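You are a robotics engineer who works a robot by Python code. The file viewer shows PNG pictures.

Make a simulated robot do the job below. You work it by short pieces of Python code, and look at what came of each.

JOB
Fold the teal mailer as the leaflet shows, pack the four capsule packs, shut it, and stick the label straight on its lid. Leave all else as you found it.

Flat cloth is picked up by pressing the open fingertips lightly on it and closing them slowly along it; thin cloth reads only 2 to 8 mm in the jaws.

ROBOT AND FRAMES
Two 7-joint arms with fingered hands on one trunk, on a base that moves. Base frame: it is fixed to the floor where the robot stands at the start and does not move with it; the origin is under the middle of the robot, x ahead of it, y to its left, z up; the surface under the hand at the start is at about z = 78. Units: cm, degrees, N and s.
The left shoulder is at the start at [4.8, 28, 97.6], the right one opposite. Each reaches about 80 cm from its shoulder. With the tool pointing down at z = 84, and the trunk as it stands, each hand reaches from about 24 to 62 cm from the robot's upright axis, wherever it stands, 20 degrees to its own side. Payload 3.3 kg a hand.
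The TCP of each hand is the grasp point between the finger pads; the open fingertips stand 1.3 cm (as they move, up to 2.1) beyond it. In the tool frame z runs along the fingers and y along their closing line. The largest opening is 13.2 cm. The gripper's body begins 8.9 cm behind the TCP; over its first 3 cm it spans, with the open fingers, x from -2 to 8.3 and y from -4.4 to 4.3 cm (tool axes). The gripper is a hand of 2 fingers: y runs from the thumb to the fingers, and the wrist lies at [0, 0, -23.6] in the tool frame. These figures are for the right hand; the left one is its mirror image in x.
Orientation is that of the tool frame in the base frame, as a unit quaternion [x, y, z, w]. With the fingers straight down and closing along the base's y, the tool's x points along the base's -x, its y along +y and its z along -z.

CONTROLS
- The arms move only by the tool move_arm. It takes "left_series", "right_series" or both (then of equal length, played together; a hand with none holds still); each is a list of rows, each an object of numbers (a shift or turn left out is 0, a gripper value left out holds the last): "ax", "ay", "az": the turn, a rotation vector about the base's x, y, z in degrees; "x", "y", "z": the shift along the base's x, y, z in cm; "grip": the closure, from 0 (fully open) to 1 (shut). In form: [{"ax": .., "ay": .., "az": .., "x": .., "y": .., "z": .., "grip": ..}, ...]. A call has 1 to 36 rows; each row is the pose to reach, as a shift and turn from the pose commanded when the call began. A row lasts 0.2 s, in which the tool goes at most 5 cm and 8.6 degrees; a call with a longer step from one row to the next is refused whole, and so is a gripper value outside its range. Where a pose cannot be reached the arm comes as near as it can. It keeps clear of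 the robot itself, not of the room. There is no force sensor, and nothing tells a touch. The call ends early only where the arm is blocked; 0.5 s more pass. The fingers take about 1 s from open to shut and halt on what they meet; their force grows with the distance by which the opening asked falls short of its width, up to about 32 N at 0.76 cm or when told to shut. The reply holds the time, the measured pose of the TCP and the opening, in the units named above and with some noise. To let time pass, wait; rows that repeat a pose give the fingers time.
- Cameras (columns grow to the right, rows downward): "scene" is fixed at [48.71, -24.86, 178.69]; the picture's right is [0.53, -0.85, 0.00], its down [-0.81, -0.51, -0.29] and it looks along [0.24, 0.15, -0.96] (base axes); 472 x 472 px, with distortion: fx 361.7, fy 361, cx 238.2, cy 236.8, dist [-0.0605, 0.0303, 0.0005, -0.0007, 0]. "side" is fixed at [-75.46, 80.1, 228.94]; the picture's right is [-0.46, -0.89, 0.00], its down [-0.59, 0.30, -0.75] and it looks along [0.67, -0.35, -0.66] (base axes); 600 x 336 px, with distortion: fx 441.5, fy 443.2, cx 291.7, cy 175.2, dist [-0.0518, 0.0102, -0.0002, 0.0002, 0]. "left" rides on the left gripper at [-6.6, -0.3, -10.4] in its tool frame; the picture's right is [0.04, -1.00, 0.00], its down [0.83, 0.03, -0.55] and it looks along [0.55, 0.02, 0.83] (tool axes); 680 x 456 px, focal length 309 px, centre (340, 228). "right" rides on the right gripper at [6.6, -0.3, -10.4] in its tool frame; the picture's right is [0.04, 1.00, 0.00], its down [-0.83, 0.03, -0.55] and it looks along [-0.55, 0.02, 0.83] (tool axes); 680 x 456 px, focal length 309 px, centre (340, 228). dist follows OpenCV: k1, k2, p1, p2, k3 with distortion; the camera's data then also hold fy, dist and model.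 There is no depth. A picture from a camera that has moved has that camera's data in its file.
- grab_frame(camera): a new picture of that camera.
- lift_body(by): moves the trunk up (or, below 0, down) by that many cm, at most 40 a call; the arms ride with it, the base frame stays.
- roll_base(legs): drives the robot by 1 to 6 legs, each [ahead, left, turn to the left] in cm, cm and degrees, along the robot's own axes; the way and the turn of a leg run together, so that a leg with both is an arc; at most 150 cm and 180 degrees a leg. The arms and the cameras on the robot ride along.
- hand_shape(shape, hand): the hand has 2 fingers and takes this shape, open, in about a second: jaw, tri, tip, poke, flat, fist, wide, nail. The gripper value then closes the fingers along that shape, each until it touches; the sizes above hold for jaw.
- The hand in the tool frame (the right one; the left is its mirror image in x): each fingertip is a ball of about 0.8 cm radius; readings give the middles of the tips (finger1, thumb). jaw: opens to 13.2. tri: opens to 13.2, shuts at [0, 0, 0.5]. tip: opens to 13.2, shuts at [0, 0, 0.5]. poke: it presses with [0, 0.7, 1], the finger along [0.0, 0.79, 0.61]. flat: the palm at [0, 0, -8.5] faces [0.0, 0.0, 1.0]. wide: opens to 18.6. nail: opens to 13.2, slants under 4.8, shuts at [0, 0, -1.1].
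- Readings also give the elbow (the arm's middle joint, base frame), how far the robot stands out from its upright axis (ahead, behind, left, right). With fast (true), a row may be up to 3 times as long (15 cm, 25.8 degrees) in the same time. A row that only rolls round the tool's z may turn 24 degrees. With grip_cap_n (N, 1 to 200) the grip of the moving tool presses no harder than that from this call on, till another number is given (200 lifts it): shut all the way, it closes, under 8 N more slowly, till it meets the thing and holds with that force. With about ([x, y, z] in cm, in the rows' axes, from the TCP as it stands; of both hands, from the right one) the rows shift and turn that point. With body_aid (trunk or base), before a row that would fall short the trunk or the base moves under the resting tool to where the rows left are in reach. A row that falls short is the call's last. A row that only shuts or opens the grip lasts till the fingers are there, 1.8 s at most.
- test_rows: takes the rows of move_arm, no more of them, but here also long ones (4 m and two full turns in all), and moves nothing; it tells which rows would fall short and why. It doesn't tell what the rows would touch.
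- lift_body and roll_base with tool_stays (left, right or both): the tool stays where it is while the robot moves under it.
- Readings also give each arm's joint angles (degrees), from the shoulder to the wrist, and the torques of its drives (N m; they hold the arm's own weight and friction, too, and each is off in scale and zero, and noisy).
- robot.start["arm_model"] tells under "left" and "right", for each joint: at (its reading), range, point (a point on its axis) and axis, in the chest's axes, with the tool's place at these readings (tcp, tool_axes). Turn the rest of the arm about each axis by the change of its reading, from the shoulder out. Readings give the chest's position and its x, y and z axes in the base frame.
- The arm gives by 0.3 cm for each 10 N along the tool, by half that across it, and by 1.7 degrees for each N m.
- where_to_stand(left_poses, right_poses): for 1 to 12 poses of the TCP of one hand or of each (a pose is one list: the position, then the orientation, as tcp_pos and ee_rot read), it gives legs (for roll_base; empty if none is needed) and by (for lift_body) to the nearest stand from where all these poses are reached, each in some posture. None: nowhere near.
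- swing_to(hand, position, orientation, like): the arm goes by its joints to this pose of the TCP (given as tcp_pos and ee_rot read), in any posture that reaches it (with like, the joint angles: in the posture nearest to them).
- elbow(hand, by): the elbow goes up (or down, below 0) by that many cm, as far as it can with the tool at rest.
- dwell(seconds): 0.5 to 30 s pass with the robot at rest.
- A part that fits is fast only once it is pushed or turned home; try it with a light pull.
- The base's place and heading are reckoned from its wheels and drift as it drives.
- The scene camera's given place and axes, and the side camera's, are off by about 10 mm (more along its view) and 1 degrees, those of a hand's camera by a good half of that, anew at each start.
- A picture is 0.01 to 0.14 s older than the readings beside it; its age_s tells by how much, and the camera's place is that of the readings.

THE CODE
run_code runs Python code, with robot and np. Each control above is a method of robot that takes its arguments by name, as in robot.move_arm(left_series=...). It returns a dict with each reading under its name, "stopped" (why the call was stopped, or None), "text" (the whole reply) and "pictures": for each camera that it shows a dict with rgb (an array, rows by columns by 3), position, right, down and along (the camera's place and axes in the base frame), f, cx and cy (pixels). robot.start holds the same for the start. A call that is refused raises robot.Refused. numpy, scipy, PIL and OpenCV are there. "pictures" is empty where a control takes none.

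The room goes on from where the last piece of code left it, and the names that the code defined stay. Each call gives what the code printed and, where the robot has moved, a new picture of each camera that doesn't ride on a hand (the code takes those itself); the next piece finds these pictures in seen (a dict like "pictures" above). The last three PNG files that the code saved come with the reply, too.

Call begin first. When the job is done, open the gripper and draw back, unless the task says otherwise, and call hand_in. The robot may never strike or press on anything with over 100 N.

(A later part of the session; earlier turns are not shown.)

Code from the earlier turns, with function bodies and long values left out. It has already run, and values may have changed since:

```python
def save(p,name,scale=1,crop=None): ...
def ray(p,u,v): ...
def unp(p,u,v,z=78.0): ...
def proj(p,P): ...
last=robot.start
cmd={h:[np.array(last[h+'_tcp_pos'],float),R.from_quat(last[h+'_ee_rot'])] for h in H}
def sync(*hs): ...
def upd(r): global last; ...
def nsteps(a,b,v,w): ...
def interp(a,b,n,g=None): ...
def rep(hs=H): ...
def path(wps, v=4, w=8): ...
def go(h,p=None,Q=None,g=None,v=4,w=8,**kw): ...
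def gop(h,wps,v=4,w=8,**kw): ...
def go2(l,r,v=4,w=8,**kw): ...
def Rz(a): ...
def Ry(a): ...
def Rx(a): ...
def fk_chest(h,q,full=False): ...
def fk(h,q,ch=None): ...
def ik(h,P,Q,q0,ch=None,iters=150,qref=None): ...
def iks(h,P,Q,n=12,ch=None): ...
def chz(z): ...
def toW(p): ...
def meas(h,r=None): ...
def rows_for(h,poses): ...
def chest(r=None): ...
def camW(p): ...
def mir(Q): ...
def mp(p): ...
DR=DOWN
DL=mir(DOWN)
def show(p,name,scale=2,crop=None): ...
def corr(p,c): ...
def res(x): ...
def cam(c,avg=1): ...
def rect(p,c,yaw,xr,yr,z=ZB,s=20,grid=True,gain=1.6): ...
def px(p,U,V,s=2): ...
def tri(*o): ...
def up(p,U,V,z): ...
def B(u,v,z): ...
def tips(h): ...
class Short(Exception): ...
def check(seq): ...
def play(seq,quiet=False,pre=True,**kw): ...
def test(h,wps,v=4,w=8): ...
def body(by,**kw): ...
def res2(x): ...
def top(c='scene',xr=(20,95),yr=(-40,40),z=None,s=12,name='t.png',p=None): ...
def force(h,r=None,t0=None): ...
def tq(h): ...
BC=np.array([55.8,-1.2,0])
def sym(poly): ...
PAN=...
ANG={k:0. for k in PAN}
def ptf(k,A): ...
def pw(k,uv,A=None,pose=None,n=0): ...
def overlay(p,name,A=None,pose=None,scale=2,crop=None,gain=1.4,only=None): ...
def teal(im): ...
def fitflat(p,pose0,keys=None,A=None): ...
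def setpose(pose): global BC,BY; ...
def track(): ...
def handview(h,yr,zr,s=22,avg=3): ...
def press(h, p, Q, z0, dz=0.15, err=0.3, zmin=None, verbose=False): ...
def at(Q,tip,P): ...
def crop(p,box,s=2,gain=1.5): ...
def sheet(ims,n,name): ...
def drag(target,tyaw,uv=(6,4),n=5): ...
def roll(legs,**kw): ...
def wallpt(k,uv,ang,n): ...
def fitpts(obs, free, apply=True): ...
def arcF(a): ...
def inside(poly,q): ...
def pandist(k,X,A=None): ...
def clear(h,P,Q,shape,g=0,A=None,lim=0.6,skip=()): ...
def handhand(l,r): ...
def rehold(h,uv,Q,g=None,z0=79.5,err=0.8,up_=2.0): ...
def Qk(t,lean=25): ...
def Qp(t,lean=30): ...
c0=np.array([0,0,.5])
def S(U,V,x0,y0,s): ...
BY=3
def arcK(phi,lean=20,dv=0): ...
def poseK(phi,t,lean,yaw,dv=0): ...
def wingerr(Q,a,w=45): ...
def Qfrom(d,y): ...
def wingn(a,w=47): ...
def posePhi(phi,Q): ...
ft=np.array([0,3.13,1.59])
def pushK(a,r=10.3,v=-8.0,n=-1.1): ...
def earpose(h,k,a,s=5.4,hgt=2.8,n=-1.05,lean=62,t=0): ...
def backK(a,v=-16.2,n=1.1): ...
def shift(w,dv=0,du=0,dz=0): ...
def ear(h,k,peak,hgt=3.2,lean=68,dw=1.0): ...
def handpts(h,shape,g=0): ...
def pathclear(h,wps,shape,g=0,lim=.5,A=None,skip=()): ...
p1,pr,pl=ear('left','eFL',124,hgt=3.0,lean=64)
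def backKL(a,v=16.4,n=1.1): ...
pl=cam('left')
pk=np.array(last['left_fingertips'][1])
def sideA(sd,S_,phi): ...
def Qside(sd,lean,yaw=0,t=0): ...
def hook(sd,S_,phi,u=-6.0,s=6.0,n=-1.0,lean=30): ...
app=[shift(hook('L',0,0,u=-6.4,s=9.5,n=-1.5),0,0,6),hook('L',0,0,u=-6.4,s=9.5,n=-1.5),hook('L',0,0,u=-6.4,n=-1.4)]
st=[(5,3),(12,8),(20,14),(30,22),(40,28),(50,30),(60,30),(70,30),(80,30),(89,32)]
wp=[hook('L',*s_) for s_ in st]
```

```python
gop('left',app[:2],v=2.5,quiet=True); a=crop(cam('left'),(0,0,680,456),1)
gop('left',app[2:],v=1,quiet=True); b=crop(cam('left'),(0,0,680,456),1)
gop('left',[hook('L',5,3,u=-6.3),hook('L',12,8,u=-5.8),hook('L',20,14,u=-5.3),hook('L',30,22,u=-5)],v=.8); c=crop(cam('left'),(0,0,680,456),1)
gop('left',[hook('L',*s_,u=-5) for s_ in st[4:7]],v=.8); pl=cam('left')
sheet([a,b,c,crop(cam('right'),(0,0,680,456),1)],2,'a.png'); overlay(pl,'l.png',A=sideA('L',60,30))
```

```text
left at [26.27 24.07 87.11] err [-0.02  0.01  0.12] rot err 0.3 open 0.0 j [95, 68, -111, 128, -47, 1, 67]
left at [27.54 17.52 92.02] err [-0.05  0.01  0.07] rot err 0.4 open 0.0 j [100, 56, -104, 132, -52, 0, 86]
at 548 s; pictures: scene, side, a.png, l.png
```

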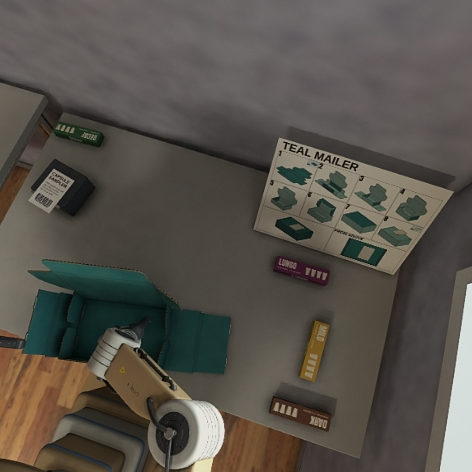

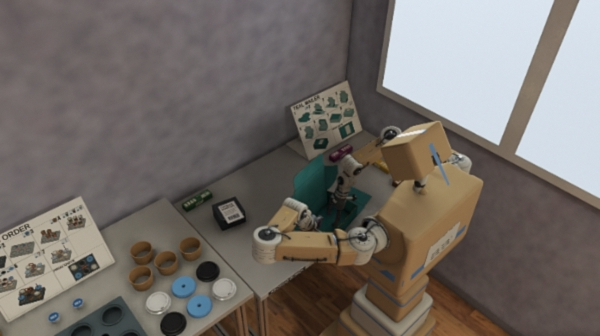

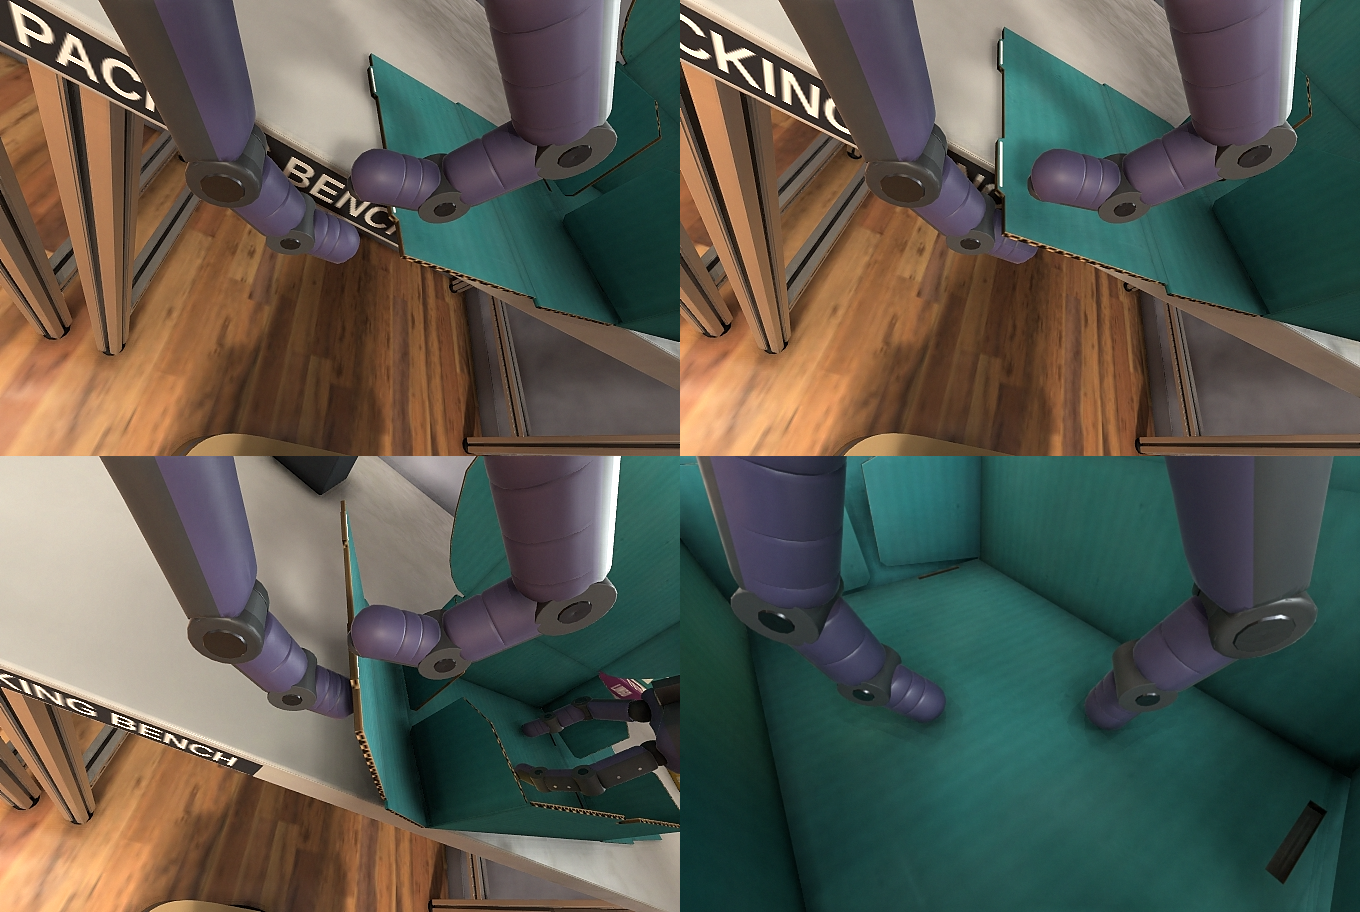

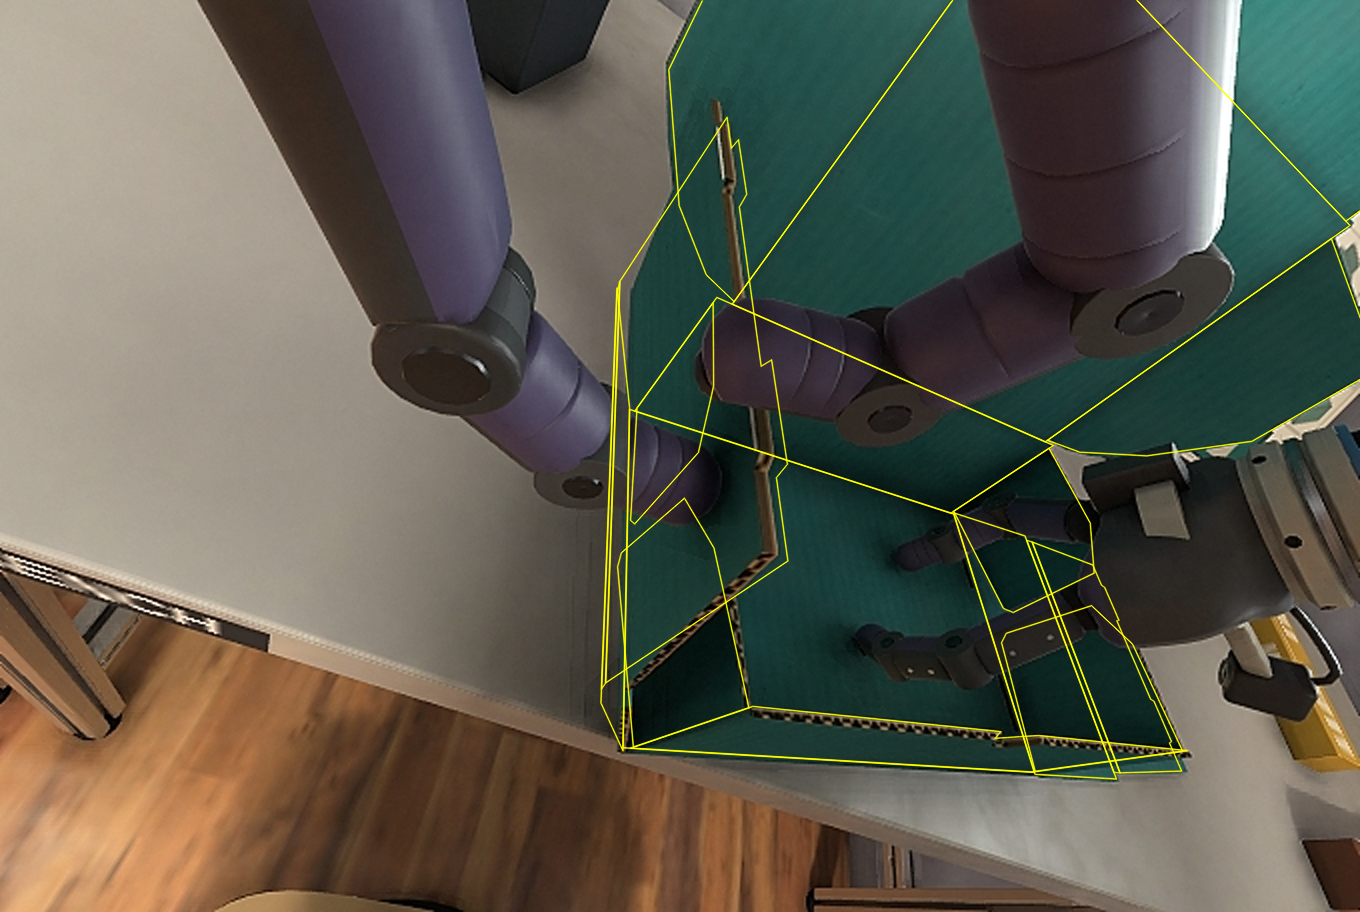

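```python
gop('left',[hook('L',*s_,u=-4.5) for s_ in ((70,27),(80,27),(89,30))],v=.8); p1=cam('left')
gop('left',[hook('L',90,f,u=-4,s=5.7,lean=30-(f-32)*.25) for f in (42,54,66,78,90)],v=.8); p2=cam('left')
overlay(p1,'a.png',A=sideA('L',89,30),scale=1.5); overlay(p2,'l.png',A=sideA('L',90,90))
```

```text
left at [29.59 10.65 92.84] err [0.12 0.06 0.1 ] rot err 0.3 open 0.0 j [100, 40, -102, 126, -51, -2, 96]
left at [30.87  6.42 88.18] err [ 0.09 -0.15  0.25] rot err 0.2 open 0.0 j [99, 16, -105, 109, -60, -1, 103]
at 553 s; pictures: scene, side, a.png, l.png
```

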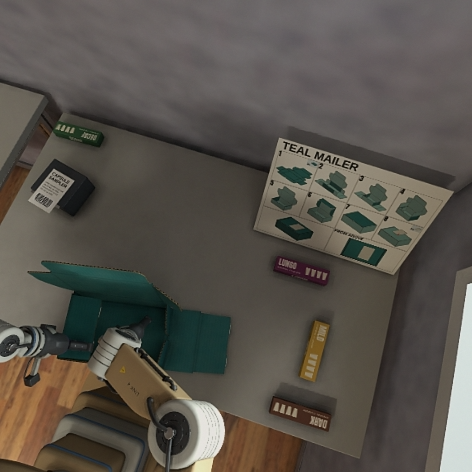

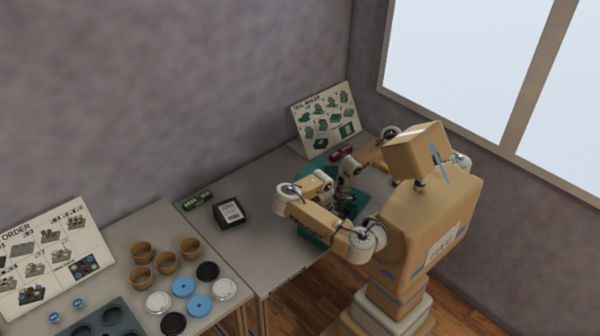

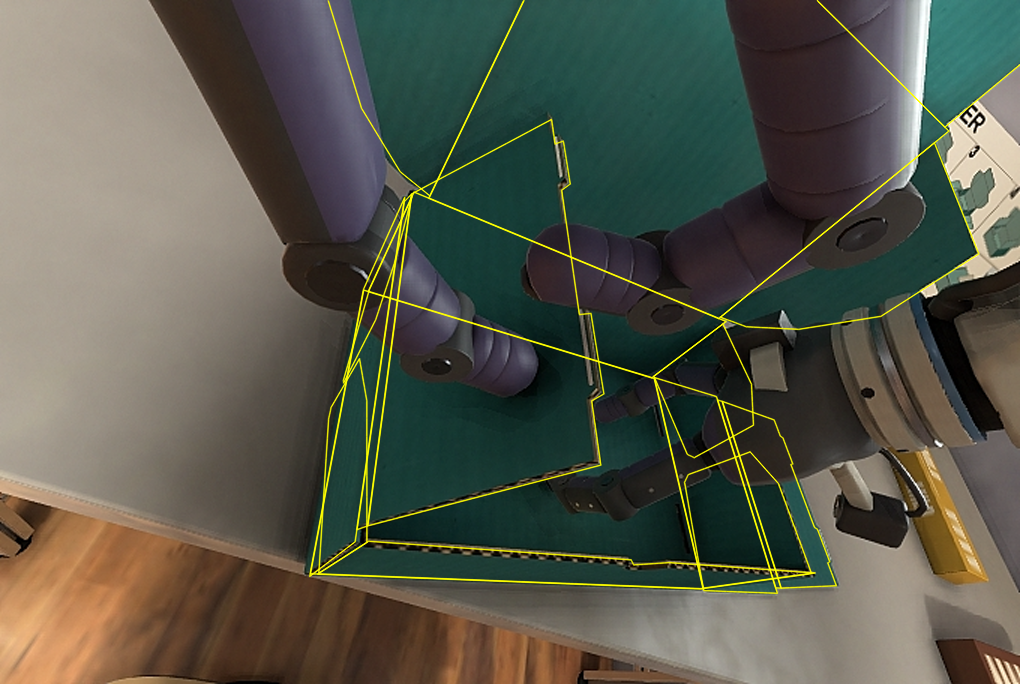

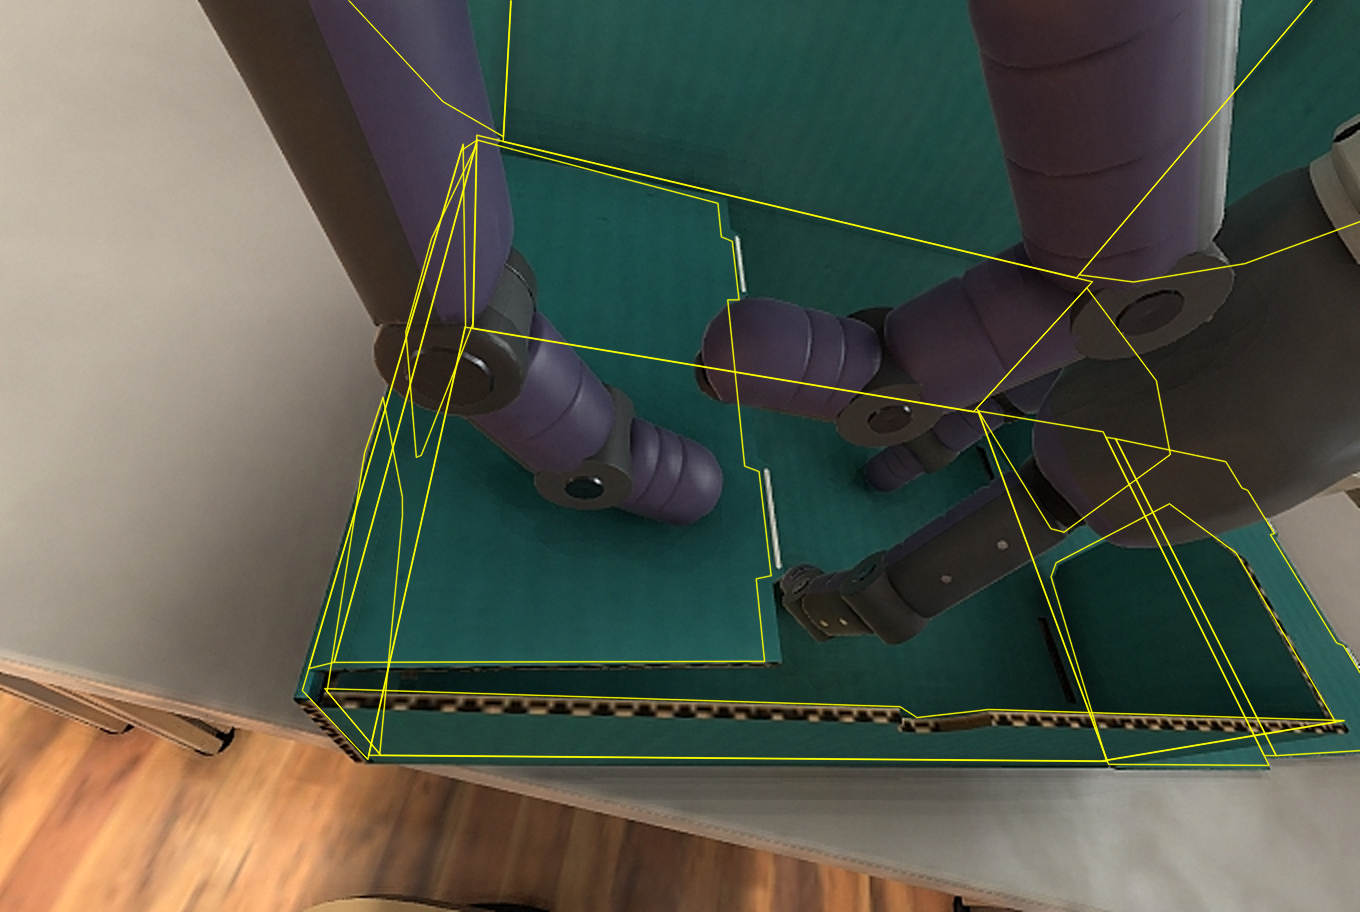

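```python
print(ANG); print(BC,BY)
rep()
```

```text
{'base': 0.0, 'F': np.float64(89.71374791307892), 'K': np.float64(84.10968409147283), 'lid': np.float64(-1.859850787781362), 'T': 0.0, 'eFL': 83, 'eKL': 85, 'SL': 0.0, 'PL': 0.0, 'IL': 0.0, 'WL': 0.0, 'eFR': 85, 'eKR': np.float64(83.20803176842162), 'SR': 0.0, 'PR': 0.0, 'IR': 0.0, 'WR': np.float64(28.86808744953886)}
[35.92  0.98  0.  ] 11.211556803537745
left at [30.87  6.42 88.18] err [ 0.09 -0.15  0.25] rot err 0.2 open 0.0 j [99, 16, -105, 109, -60, -1, 103]
right at [36.73 -2.05 79.71] err [ 0.01 -0.    1.01] rot err 0.6 open 5.38 j [90, 0, -115, 80, -53, -2, 19]
at 553 s; pictures: none, as the robot has not moved
```

```python
for k in PAN: print(k,PAN[k])
A=sideA('L',90,90)
pl=cam('left'); pr=cam('right'); ps=cam('scene')
overlay(pl,'l.png',A=A); overlay(pr,'r.png',A=A); overlay(ps,'s.png',A=A)
```

```text
base (None, None, None, [(-7.9, -12.3), (7.9, -12.3), (7.9, 12.3), (-7.9, 12.3)])
F ('base', (-7.9, 0), (-1, 0), [(-7.9, -12), (-15.65, -12), (-15.65, -1.1), (-14.6, 0), (-15.65, 1.1), (-15.65, 12), (-7.9, 12)])
K ('base', (7.9, 0), (1, 0), [(7.9, -12), (15.75, -12), (15.75, 12), (7.9, 12)])
lid ('K', (15.75, 0), (1, 0), [(15.75, -11.2), (31.1, -11.2), (31.1, 11.2), (15.75, 11.2)])
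T ('lid', (31.1, 0), (1, 0), [(31.1, -10.75), (36.5, -10.7), (37.8, -10.1), (38.3, -8.8), (38.3, 8.8), (37.8, 10.1), (36.5, 10.7), (31.1, 10.75)])
eFL ('F', (0, 12), (0, 1), [(-8.15, 12), (-8.15, 19.0), (-8.6, 19.45), (-13.85, 19.45), (-15.1, 17), (-15.45, 12)])
eKL ('K', (0, 12), (0, 1), [(8.15, 12), (8.15, 19.0), (8.6, 19.45), (13.85, 19.45), (15.1, 17), (15.45, 12)])
SL ('base', (0, 12.3), (0, 1), [(-8, 12.3), (-8, 20.15), (8, 20.15), (8, 12.3)])
PL ('SL', (0, 20.15), (0, 1), [(-7.65, 20.15), (-7.65, 20.8), (7.65, 20.8), (7.65, 20.15)])
IL ('PL', (0, 20.8), (0, 1), [(-7.65, 20.8), (-7.3, 28.35), (-5.6, 28.35), (-5.5, 28.7), (-2.9, 28.7), (-2.8, 28.35), (2.8, 28.35), (2.9, 28.7), (5.5, 28.7), (5.6, 28.35), (7.3, 28.35), (7.65, 20.8)])
WL ('lid', (0, 11.2), (0, 1), [(15.9, 11.2), (16.5, 13), (18.6, 15.5), (22.4, 18.05), (28, 18.05), (30.4, 11.2)])
eFR ('F', (0, -12), (0, -1), [(-8.15, -12), (-8.15, -19.0), (-8.6, -19.45), (-13.85, -19.45), (-15.1, -17), (-15.45, -12)])
eKR ('K', (0, -12), (0, -1), [(8.15, -12), (8.15, -19.0), (8.6, -19.45), (13.85, -19.45), (15.1, -17), (15.45, -12)])
SR ('base', (0, -12.3), (0, -1), [(-8, -12.3), (-8, -20.15), (8, -20.15), (8, -12.3)])
PR ('SR', (0, -20.15), (0, -1), [(-7.65, -20.15), (-7.65, -20.8), (7.65, -20.8), (7.65, -20.15)])
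IR ('PR', (0, -20.8), (0, -1), [(-7.65, -20.8), (-7.3, -28.35), (-5.6, -28.35), (-5.5, -28.7), (-2.9, -28.7), (-2.8, -28.35), (2.8, -28.35), (2.9, -28.7), (5.5, -28.7), (5.6, -28.35), (7.3, -28.35), (7.65, -20.8)])
WR ('lid', (0, -11.2), (0, -1), [(15.9, -11.2), (16.5, -13), (18.6, -15.5), (22.4, -18.05), (28, -18.05), (30.4, -11.2)])
at 553 s; pictures: l.png, r.png, s.png
```

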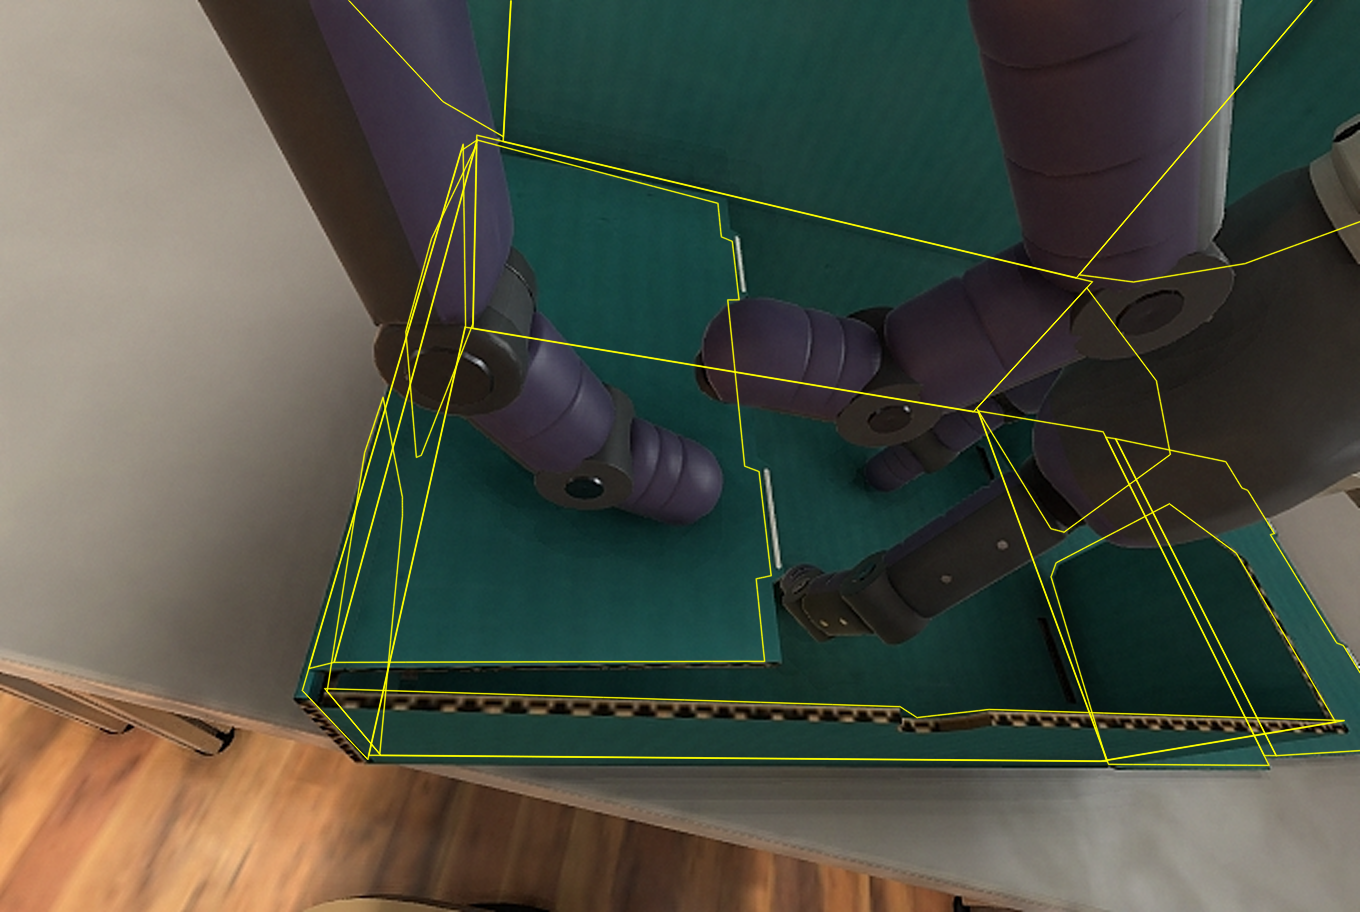

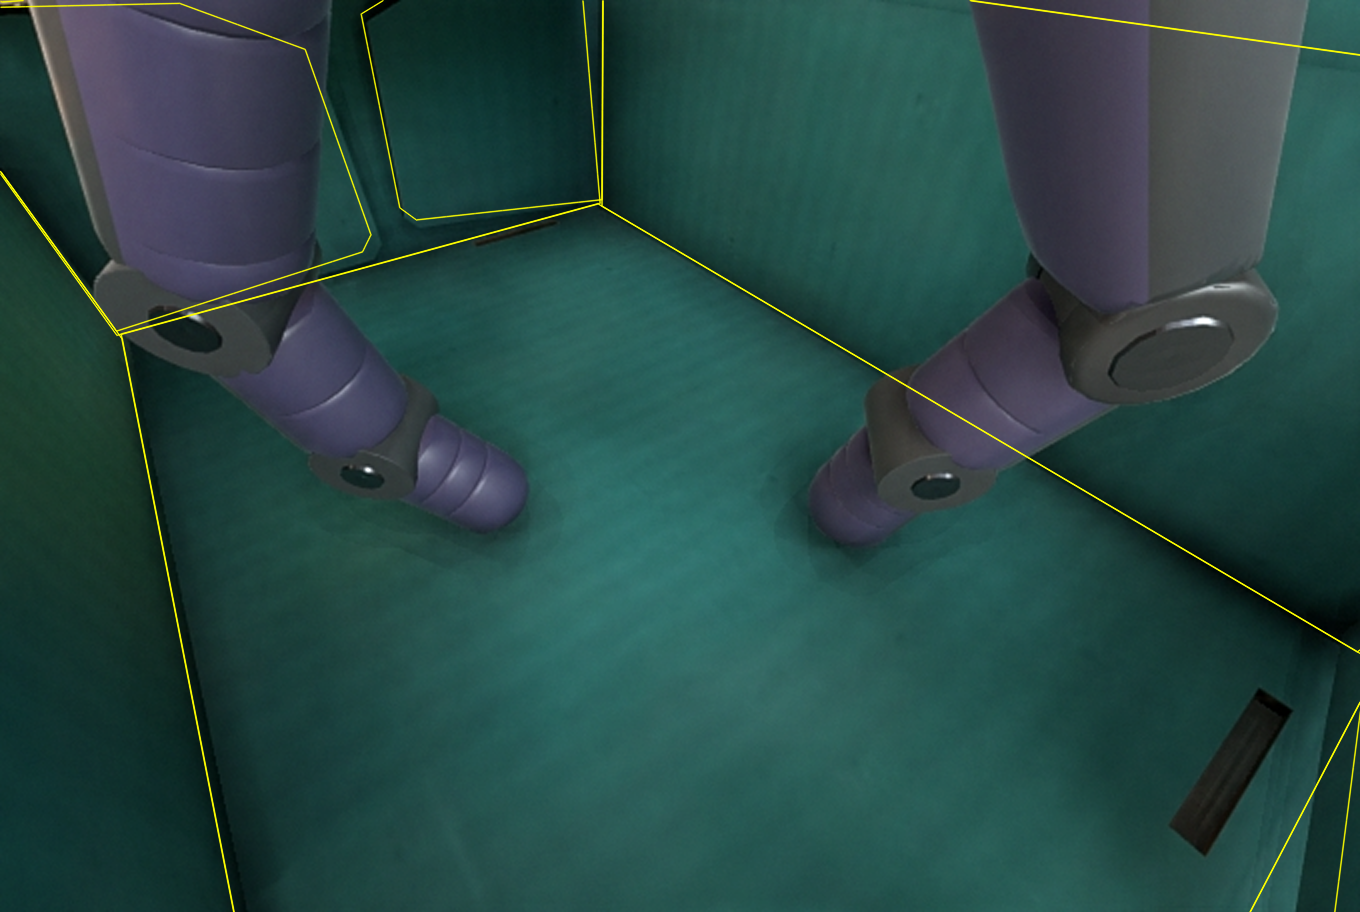

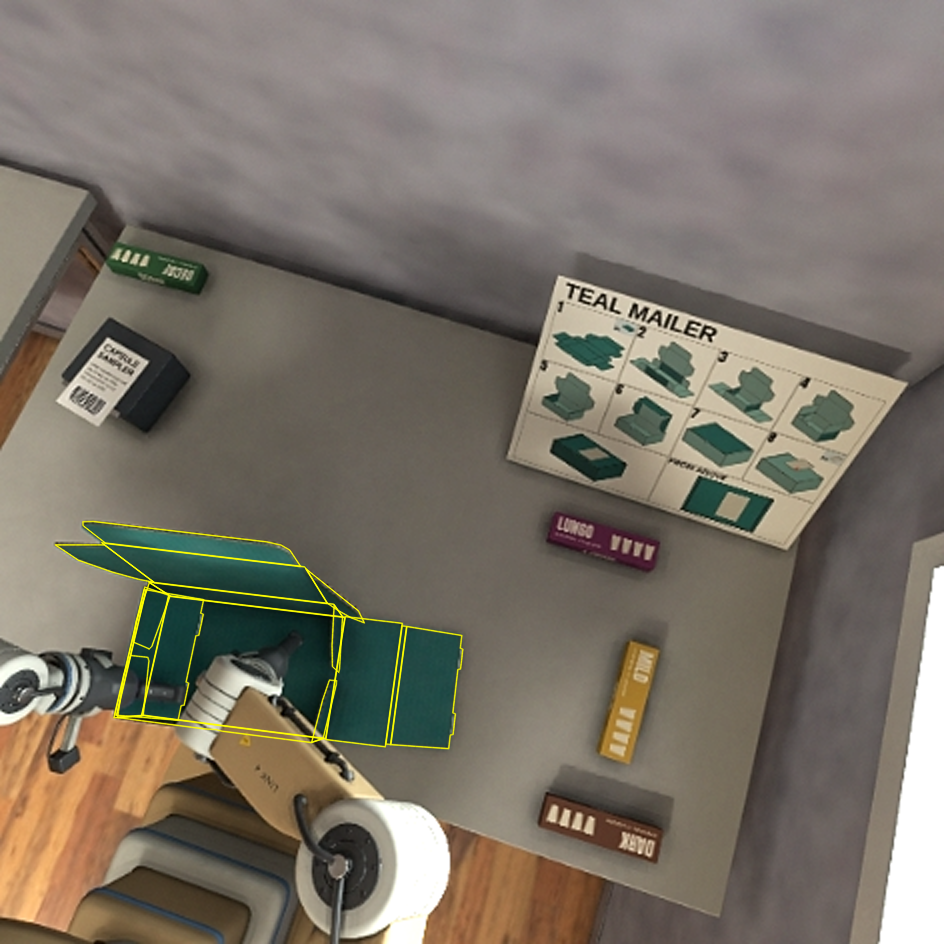

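```python
for phi in (90,100,110,120,130):
    for lean in (15,5,-5):
        w=hook('L',90,phi,u=-4,s=5.7,lean=lean)
        print(phi,lean,clear('left',*w,'poke',0,sideA('L',90,phi),lim=.5),handhand((*w,'poke',0),(*meas('right'),'jaw',.6)))
GS=np.array([[0,14.8],[.2,11.45],[.4,9.2],[.5,8.15],[.6,6.83],[.7,5.55],[.8,3.6],[.9,2.6],[1,1.1]])
def gfor(d): return float(np.interp(-d,-GS[:,1],GS[:,0]))
def two(sd,S_,phi,s=5.5,zt=3.0,u=0,nf=-1.0,nt=-1.0,t=0):
    sg=1 if sd=='L' else -1; A=sideA(sd,S_,phi)
    f=pw('I'+sd,(u,sg*(20.8+s)),A,n=nf)[0]; th=pw('S'+sd,(u,sg*(12.3+zt)),A,n=nt)[0]
    d=Rz(-BY).apply(th-f); lean=np.degrees(np.arctan2(-d[2],sg*d[1])); Q=Qside(sd,lean,0,t)
    return (at(Q,c0,(f+th)/2),Q,gfor(np.linalg.norm(d))),lean,np.linalg.norm(d)
for S_,phi,zt in [(60,28,5.5),(75,30,5.5),(89,40,5.5),(90,60,5),(90,75,5),(90,90,4.5),(90,105,4.2),(90,120,4),(90,135,3.5),(90,150,3),(90,165,2.7),(90,180,2.5)]:
    w,lean,d=two('L',S_,phi,zt=zt)
    print(S_,phi,'lean %.0f d %.1f g %.2f'%(lean,d,w[2]),clear('left',w[0],w[1],'jaw',w[2],sideA('L',S_,phi),lim=.5),handhand((w[0],w[1],'jaw',w[2]),(*meas('right'),'jaw',.6)))
```

```text
90 15 {'IL:thdist': 0.3, 'IL:thdistTIP': -0.0} (3.1, 'f1prox', 'palm')
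90 5 {'IL:thdistTIP': -0.0} (1.9, 'f1prox', 'palm')
90 -5 {'IL:thdistTIP': -0.0} (0.9, 'f1prox', 'palm')
100 15 {'IL:thmid': 0.1, 'IL:thdist': 0.1, 'IL:thdistTIP': -0.0} (2.8, 'f1prox', 'palm')
100 5 {'IL:thdist': 0.3, 'IL:thdistTIP': -0.0} (1.7, 'f1prox', 'palm')
100 -5 {'IL:thdistTIP': -0.0} (0.6, 'f1prox', 'palm')
110 15 {'IL:thmid': -0.3, 'IL:thdist': -0.1, 'IL:thdistTIP': -0.0} (2.7, 'f1prox', 'palm')
110 5 {'IL:thmid': 0.1, 'IL:thdist': 0.1, 'IL:thdistTIP': -0.0} (1.5, 'f1prox', 'palm')
110 -5 {'IL:thdist': 0.3, 'IL:thdistTIP': -0.0} (0.5, 'f1prox', 'palm')
120 15 {'IL:thmid': -0.7, 'IL:thdist': -0.4, 'IL:thdistTIP': -0.1} (2.7, 'f1prox', 'palm')
120 5 {'IL:thmid': -0.3, 'IL:thdist': -0.1, 'IL:thdistTIP': -0.0} (1.7, 'f1prox', 'palm')
120 -5 {'IL:thmid': 0.1, 'IL:thdist': 0.1, 'IL:thdistTIP': -0.0} (1.0, 'f1prox', 'palm')
130 15 {'SL:thprox': 0.4, 'PL:thprox': -0.3, 'PL:thmid': 0.0, 'IL:thprox': -0.3, 'IL:thmid': -1.0, 'IL:thdist': -0.6, 'IL:thdistTIP': -0.2} (3.1, 'f1prox', 'palm')
130 5 {'IL:thmid': -0.7, 'IL:thdist': -0.4, 'IL:thdistTIP': -0.1} (2.2, 'f1prox', 'palm')
130 -5 {'IL:thmid': -0.3, 'IL:thdist': -0.1, 'IL:thdistTIP': -0.0} (1.0, 'f1prox', 'f1prox')
60 28 lean 101 d 8.8 g 0.44 {'SL:thdistTIP': 0.1, 'IL:f1distTIP': -0.0, 'table:wrist2': -0.9} (14.8, 'thdistTIP', 'f1mid')
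75 30 lean 85 d 8.8 g 0.44 {'SL:thdistTIP': 0.1, 'IL:f1distTIP': -0.0} (13.7, 'thdistTIP', 'f1mid')
89 40 lean 64 d 8.8 g 0.44 {'eFL:thdistTIP': -0.2, 'eKL:thdistTIP': 0.3, 'SL:thdistTIP': 0.1, 'IL:f1distTIP': -0.0} (10.4, 'f1distTIP', 'palm')
90 60 lean 52 d 9.0 g 0.42 {'eFL:thdistTIP': -0.2, 'eKL:thdistTIP': 0.2, 'SL:thdistTIP': 0.1, 'IL:f1distTIP': 0.0} (8.6, 'f1distTIP', 'palm')
90 75 lean 42 d 8.6 g 0.45 {'eFL:thdistTIP': -0.2, 'eKL:thdistTIP': 0.2, 'SL:thdistTIP': 0.1, 'IL:f1distTIP': -0.0} (7.9, 'f1distTIP', 'f1prox')
90 90 lean 35 d 8.5 g 0.47 {'eFL:thdist': 0.4, 'eFL:thdistTIP': -0.3, 'eKL:thdistTIP': 0.2, 'SL:thdistTIP': 0.1, 'IL:f1distTIP': -0.0} (7.0, 'f1distTIP', 'f1prox')
90 105 lean 27 d 7.9 g 0.52 {'eFL:thdist': 0.4, 'eFL:thdistTIP': -0.3, 'eKL:thdistTIP': 0.2, 'SL:thdistTIP': 0.1, 'IL:f1distTIP': -0.1} (6.5, 'f1distTIP', 'f1prox')
90 120 lean 19 d 7.2 g 0.57 {'eFL:thdist': 0.3, 'eFL:thdistTIP': -0.3, 'eKL:thdistTIP': 0.1, 'SL:thdistTIP': 0.1, 'IL:f1distTIP': -0.1} (6.1, 'f1mid', 'f1prox')
90 135 lean 13 d 6.4 g 0.64 {'eFL:thdist': 0.2, 'eFL:thdistTIP': -0.3, 'eKL:thdistTIP': 0.1, 'SL:thdistTIP': 0.1, 'IL:f1distTIP': -0.1} (6.0, 'f1mid', 'f1mid')
90 150 lean 8 d 5.3 g 0.71 {'eFL:thdist': 0.2, 'eFL:thdistTIP': -0.3, 'eKL:thdistTIP': 0.0, 'SL:thdistTIP': 0.1, 'IL:f1distTIP': -0.1} (6.4, 'f1mid', 'f1mid')
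90 165 lean 3 d 4.0 g 0.78 {'eFL:thdist': 0.3, 'eFL:thdistTIP': -0.2, 'eKL:thdistTIP': 0.1, 'SL:thdistTIP': 0.2, 'IL:f1distTIP': 0.1} (6.8, 'f1prox', 'f1prox')
90 180 lean -3 d 2.7 g 0.89 {'eFL:thmid': 0.3, 'eFL:thdist': 0.1, 'eFL:thdistTIP': -0.3, 'eKL:thdist': 0.4, 'eKL:thdistTIP': -0.0, 'SL:thdistTIP': 0.1, 'IL:f1distTIP': 0.0} (7.2, 'f1prox', 'f1mid')
at 553 s; pictures: none, as the robot has not moved
```

```python
fw=[hook('L',90,ph,u=-4,s=5.7,lean=l) for ph,l in [(97,13),(104,10),(110,8),(115,6)]]
gop('left',fw,v=.8,quiet=True); upd(robot.dwell(seconds=.5))
p1=cam('left')
bk=[hook('L',S_,ph,u=-4,s=5.7,lean=l) for S_,ph,l in [(90,105,10),(90,95,14),(87,82,20),(80,68,28),(70,56,35),(58,46,42),(48,38,48)]]
for (S_,ph),w in zip([(90,105),(90,95),(87,82),(80,68),(70,56),(58,46),(48,38)],bk):
    print(S_,ph,clear('left',*w,'poke',0,sideA('L',S_,ph),lim=.5))
print(test('left',bk))
overlay(p1,'l.png',A=sideA('L',90,115))
```

```text
90 105 {'IL:thmid': 0.1, 'IL:thdist': 0.1, 'IL:thdistTIP': -0.0}
90 95 {'IL:thmid': 0.4, 'IL:thdist': 0.3, 'IL:thdistTIP': -0.0}
87 82 {'IL:thdist': 0.5, 'IL:thdistTIP': -0.0}
80 68 {'IL:thdistTIP': -0.0}
70 56 {'IL:thdistTIP': 0.0}
58 46 {'IL:thdistTIP': 0.0}
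48 38 {'IL:thdistTIP': 0.0}
left True 
True
at 555 s; pictures: scene, side, l.png
```

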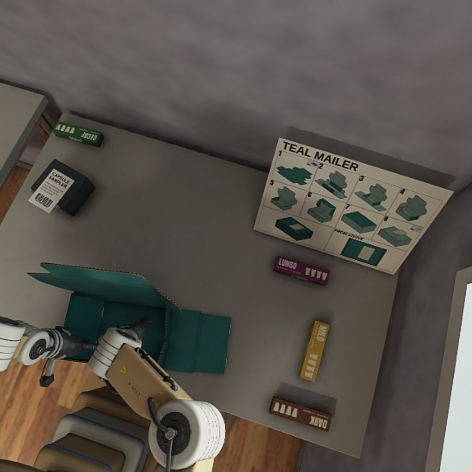

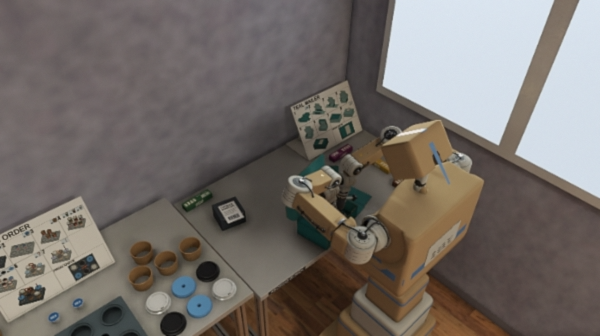

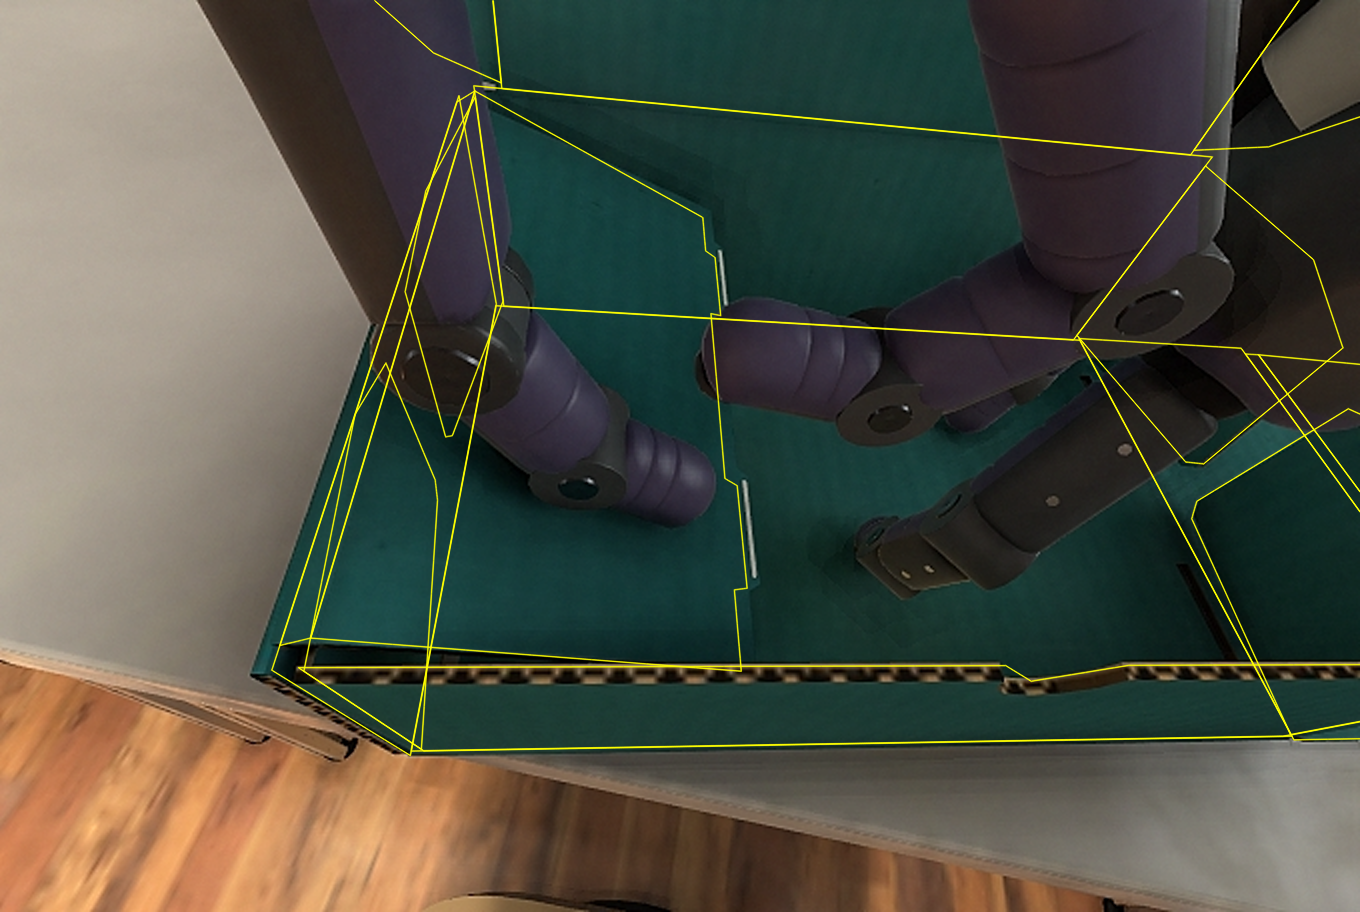

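```python
gop('left',bk,v=1.2,quiet=True)
w=shift(bk[-1],4,0,2); go('left',*w,v=2)
pl=cam('left'); pr=cam('right'); A=sideA('L',58,45)
overlay(pl,'l.png',A=A); overlay(pr,'r.png',A=A)
```

```text
left at [27.37 23.29 92.5 ] err [-0.05 -0.2   0.08] rot err 0.4 open 0.0 j [90, 80, -105, 126, -37, 17, 58]
at 561 s; pictures: scene, side, l.png, r.png
```

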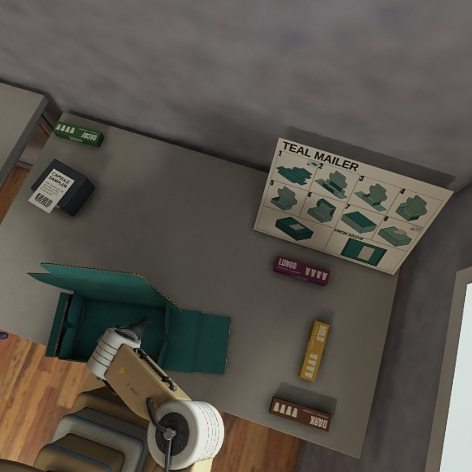

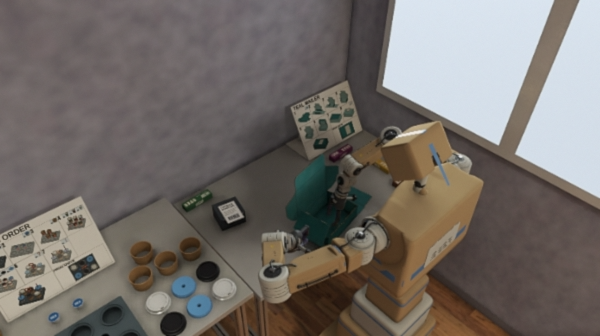

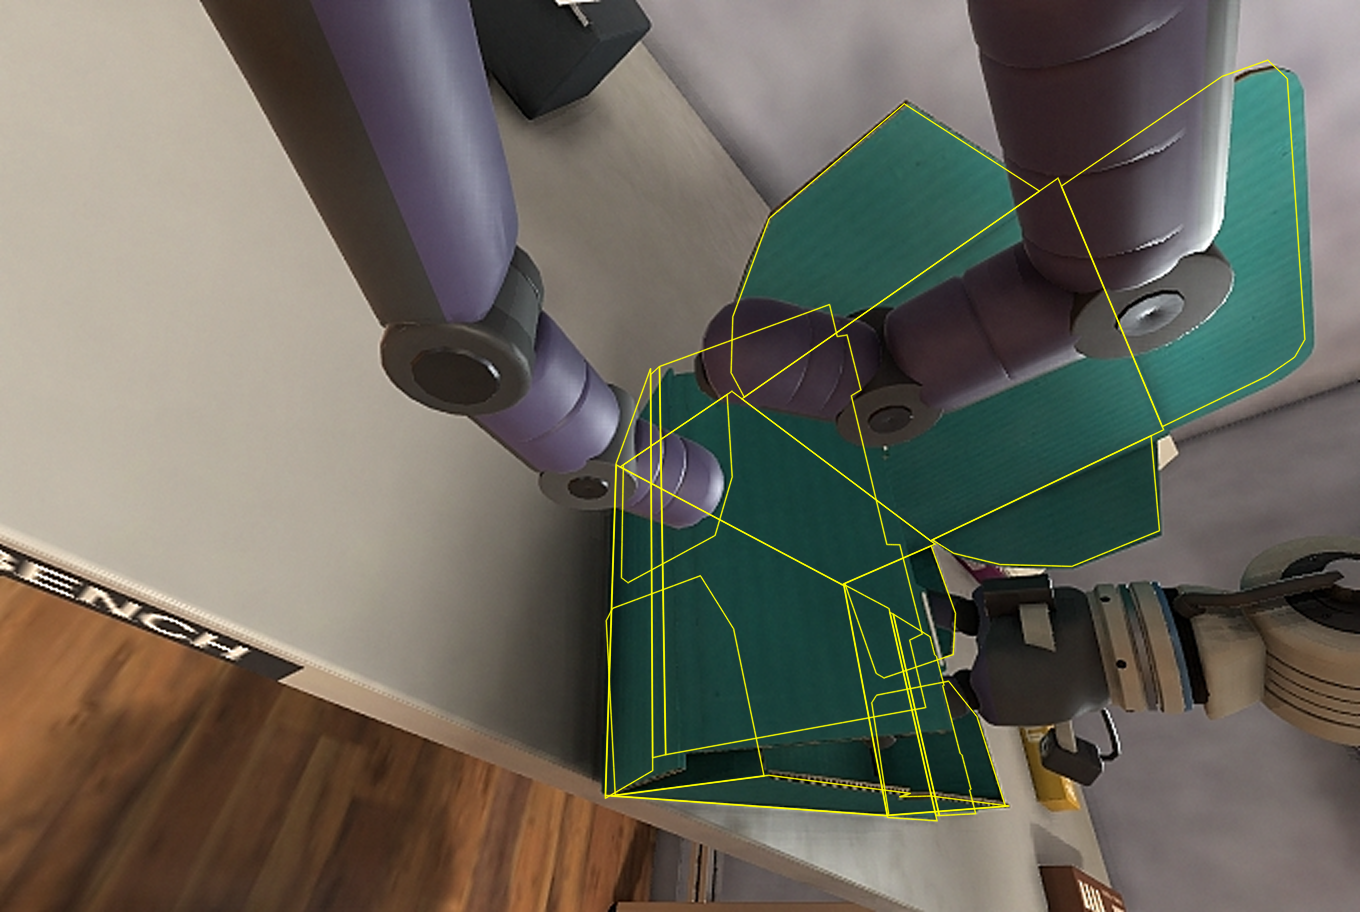

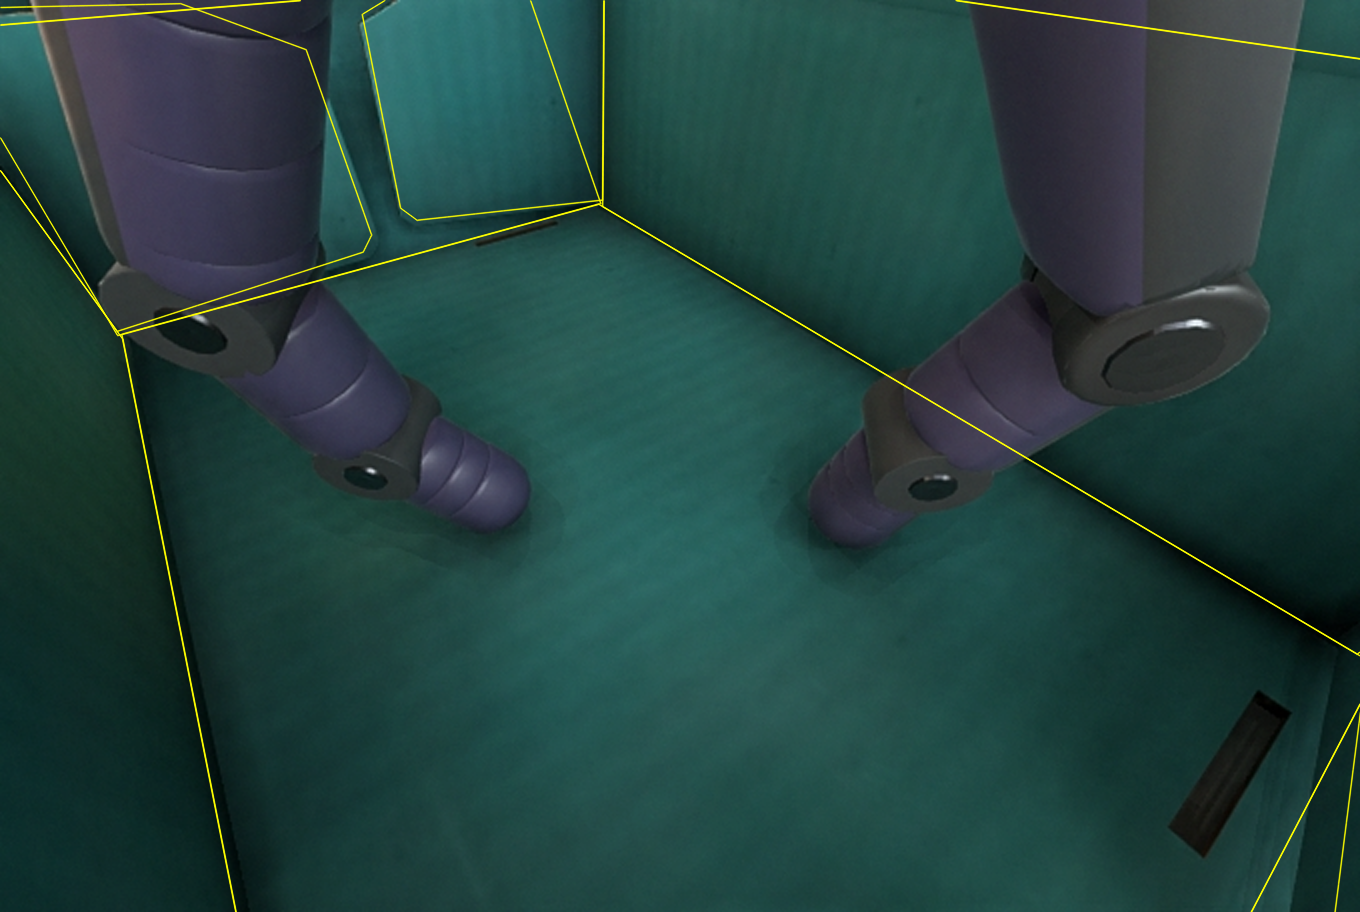

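```python
ANG.update(SL=61,PL=30,IL=30)
fitpts([(pl,'IL',(-7.3,28.35),952,731),(pl,'SL',(-8,20.15),683,768),(pl,'SL',(8,20.15),668,371),(pl,'IL',(-5.5,28.7),948,668),(pl,'IL',(-2.9,28.7),925,592)],['SL','IL'])
overlay(pl,'l.png',only=['SL','PL','IL','F'],crop=(250,150,550,456),scale=4,gain=2.2)
def one(sd,S_,phi,lean,g,s=5.5,u=0,n=-1.0,t=0):
    sg=1 if sd=='L' else -1; Q=Qside(sd,lean,0,t); d=np.interp(g,GS[:,0],GS[:,1])
    return (at(Q,np.array([0,d/2,.5]),pw('I'+sd,(u,sg*(20.8+s)),sideA(sd,S_,phi),n=n)[0]),Q,g)
for S_,phi,lean in [(61,60,50),(70,62,50),(80,66,48),(87,72,44)]:
    w=one('L',S_,phi,lean,.45); print(S_,phi,clear('left',w[0],w[1],'jaw',w[2],sideA('L',S_,phi),lim=1.5))
print(last['left_fingertips'])
```

```text
{'SL': 64.82, 'IL': 32.48} res [ 0.4 -0.1  0.4 -1.6 -1.3 -0.9  0.6 -0.4 -0.5  0.9]
61 60 {'IL:f1mid': 1.4, 'IL:f1dist': 0.8, 'IL:f1distTIP': 0.0}
70 62 {'IL:f1dist': 0.9, 'IL:f1distTIP': -0.0}
80 66 {'eFL:thdistTIP': 1.5, 'SL:thdistTIP': 1.0, 'IL:f1dist': 1.0, 'IL:f1distTIP': -0.0}
87 72 {'eFL:thdist': 1.0, 'eFL:thdistTIP': 0.2, 'eKL:thdist': 1.4, 'eKL:thdistTIP': 0.6, 'SL:thdist': 1.3, 'SL:thdistTIP': 0.4, 'IL:f1dist': 1.0, 'IL:f1distTIP': -0.0}
[[0.04, 1.06, -3.28], [0.03, 0.07, 0.46]]
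at 561 s; pictures: l.png
```

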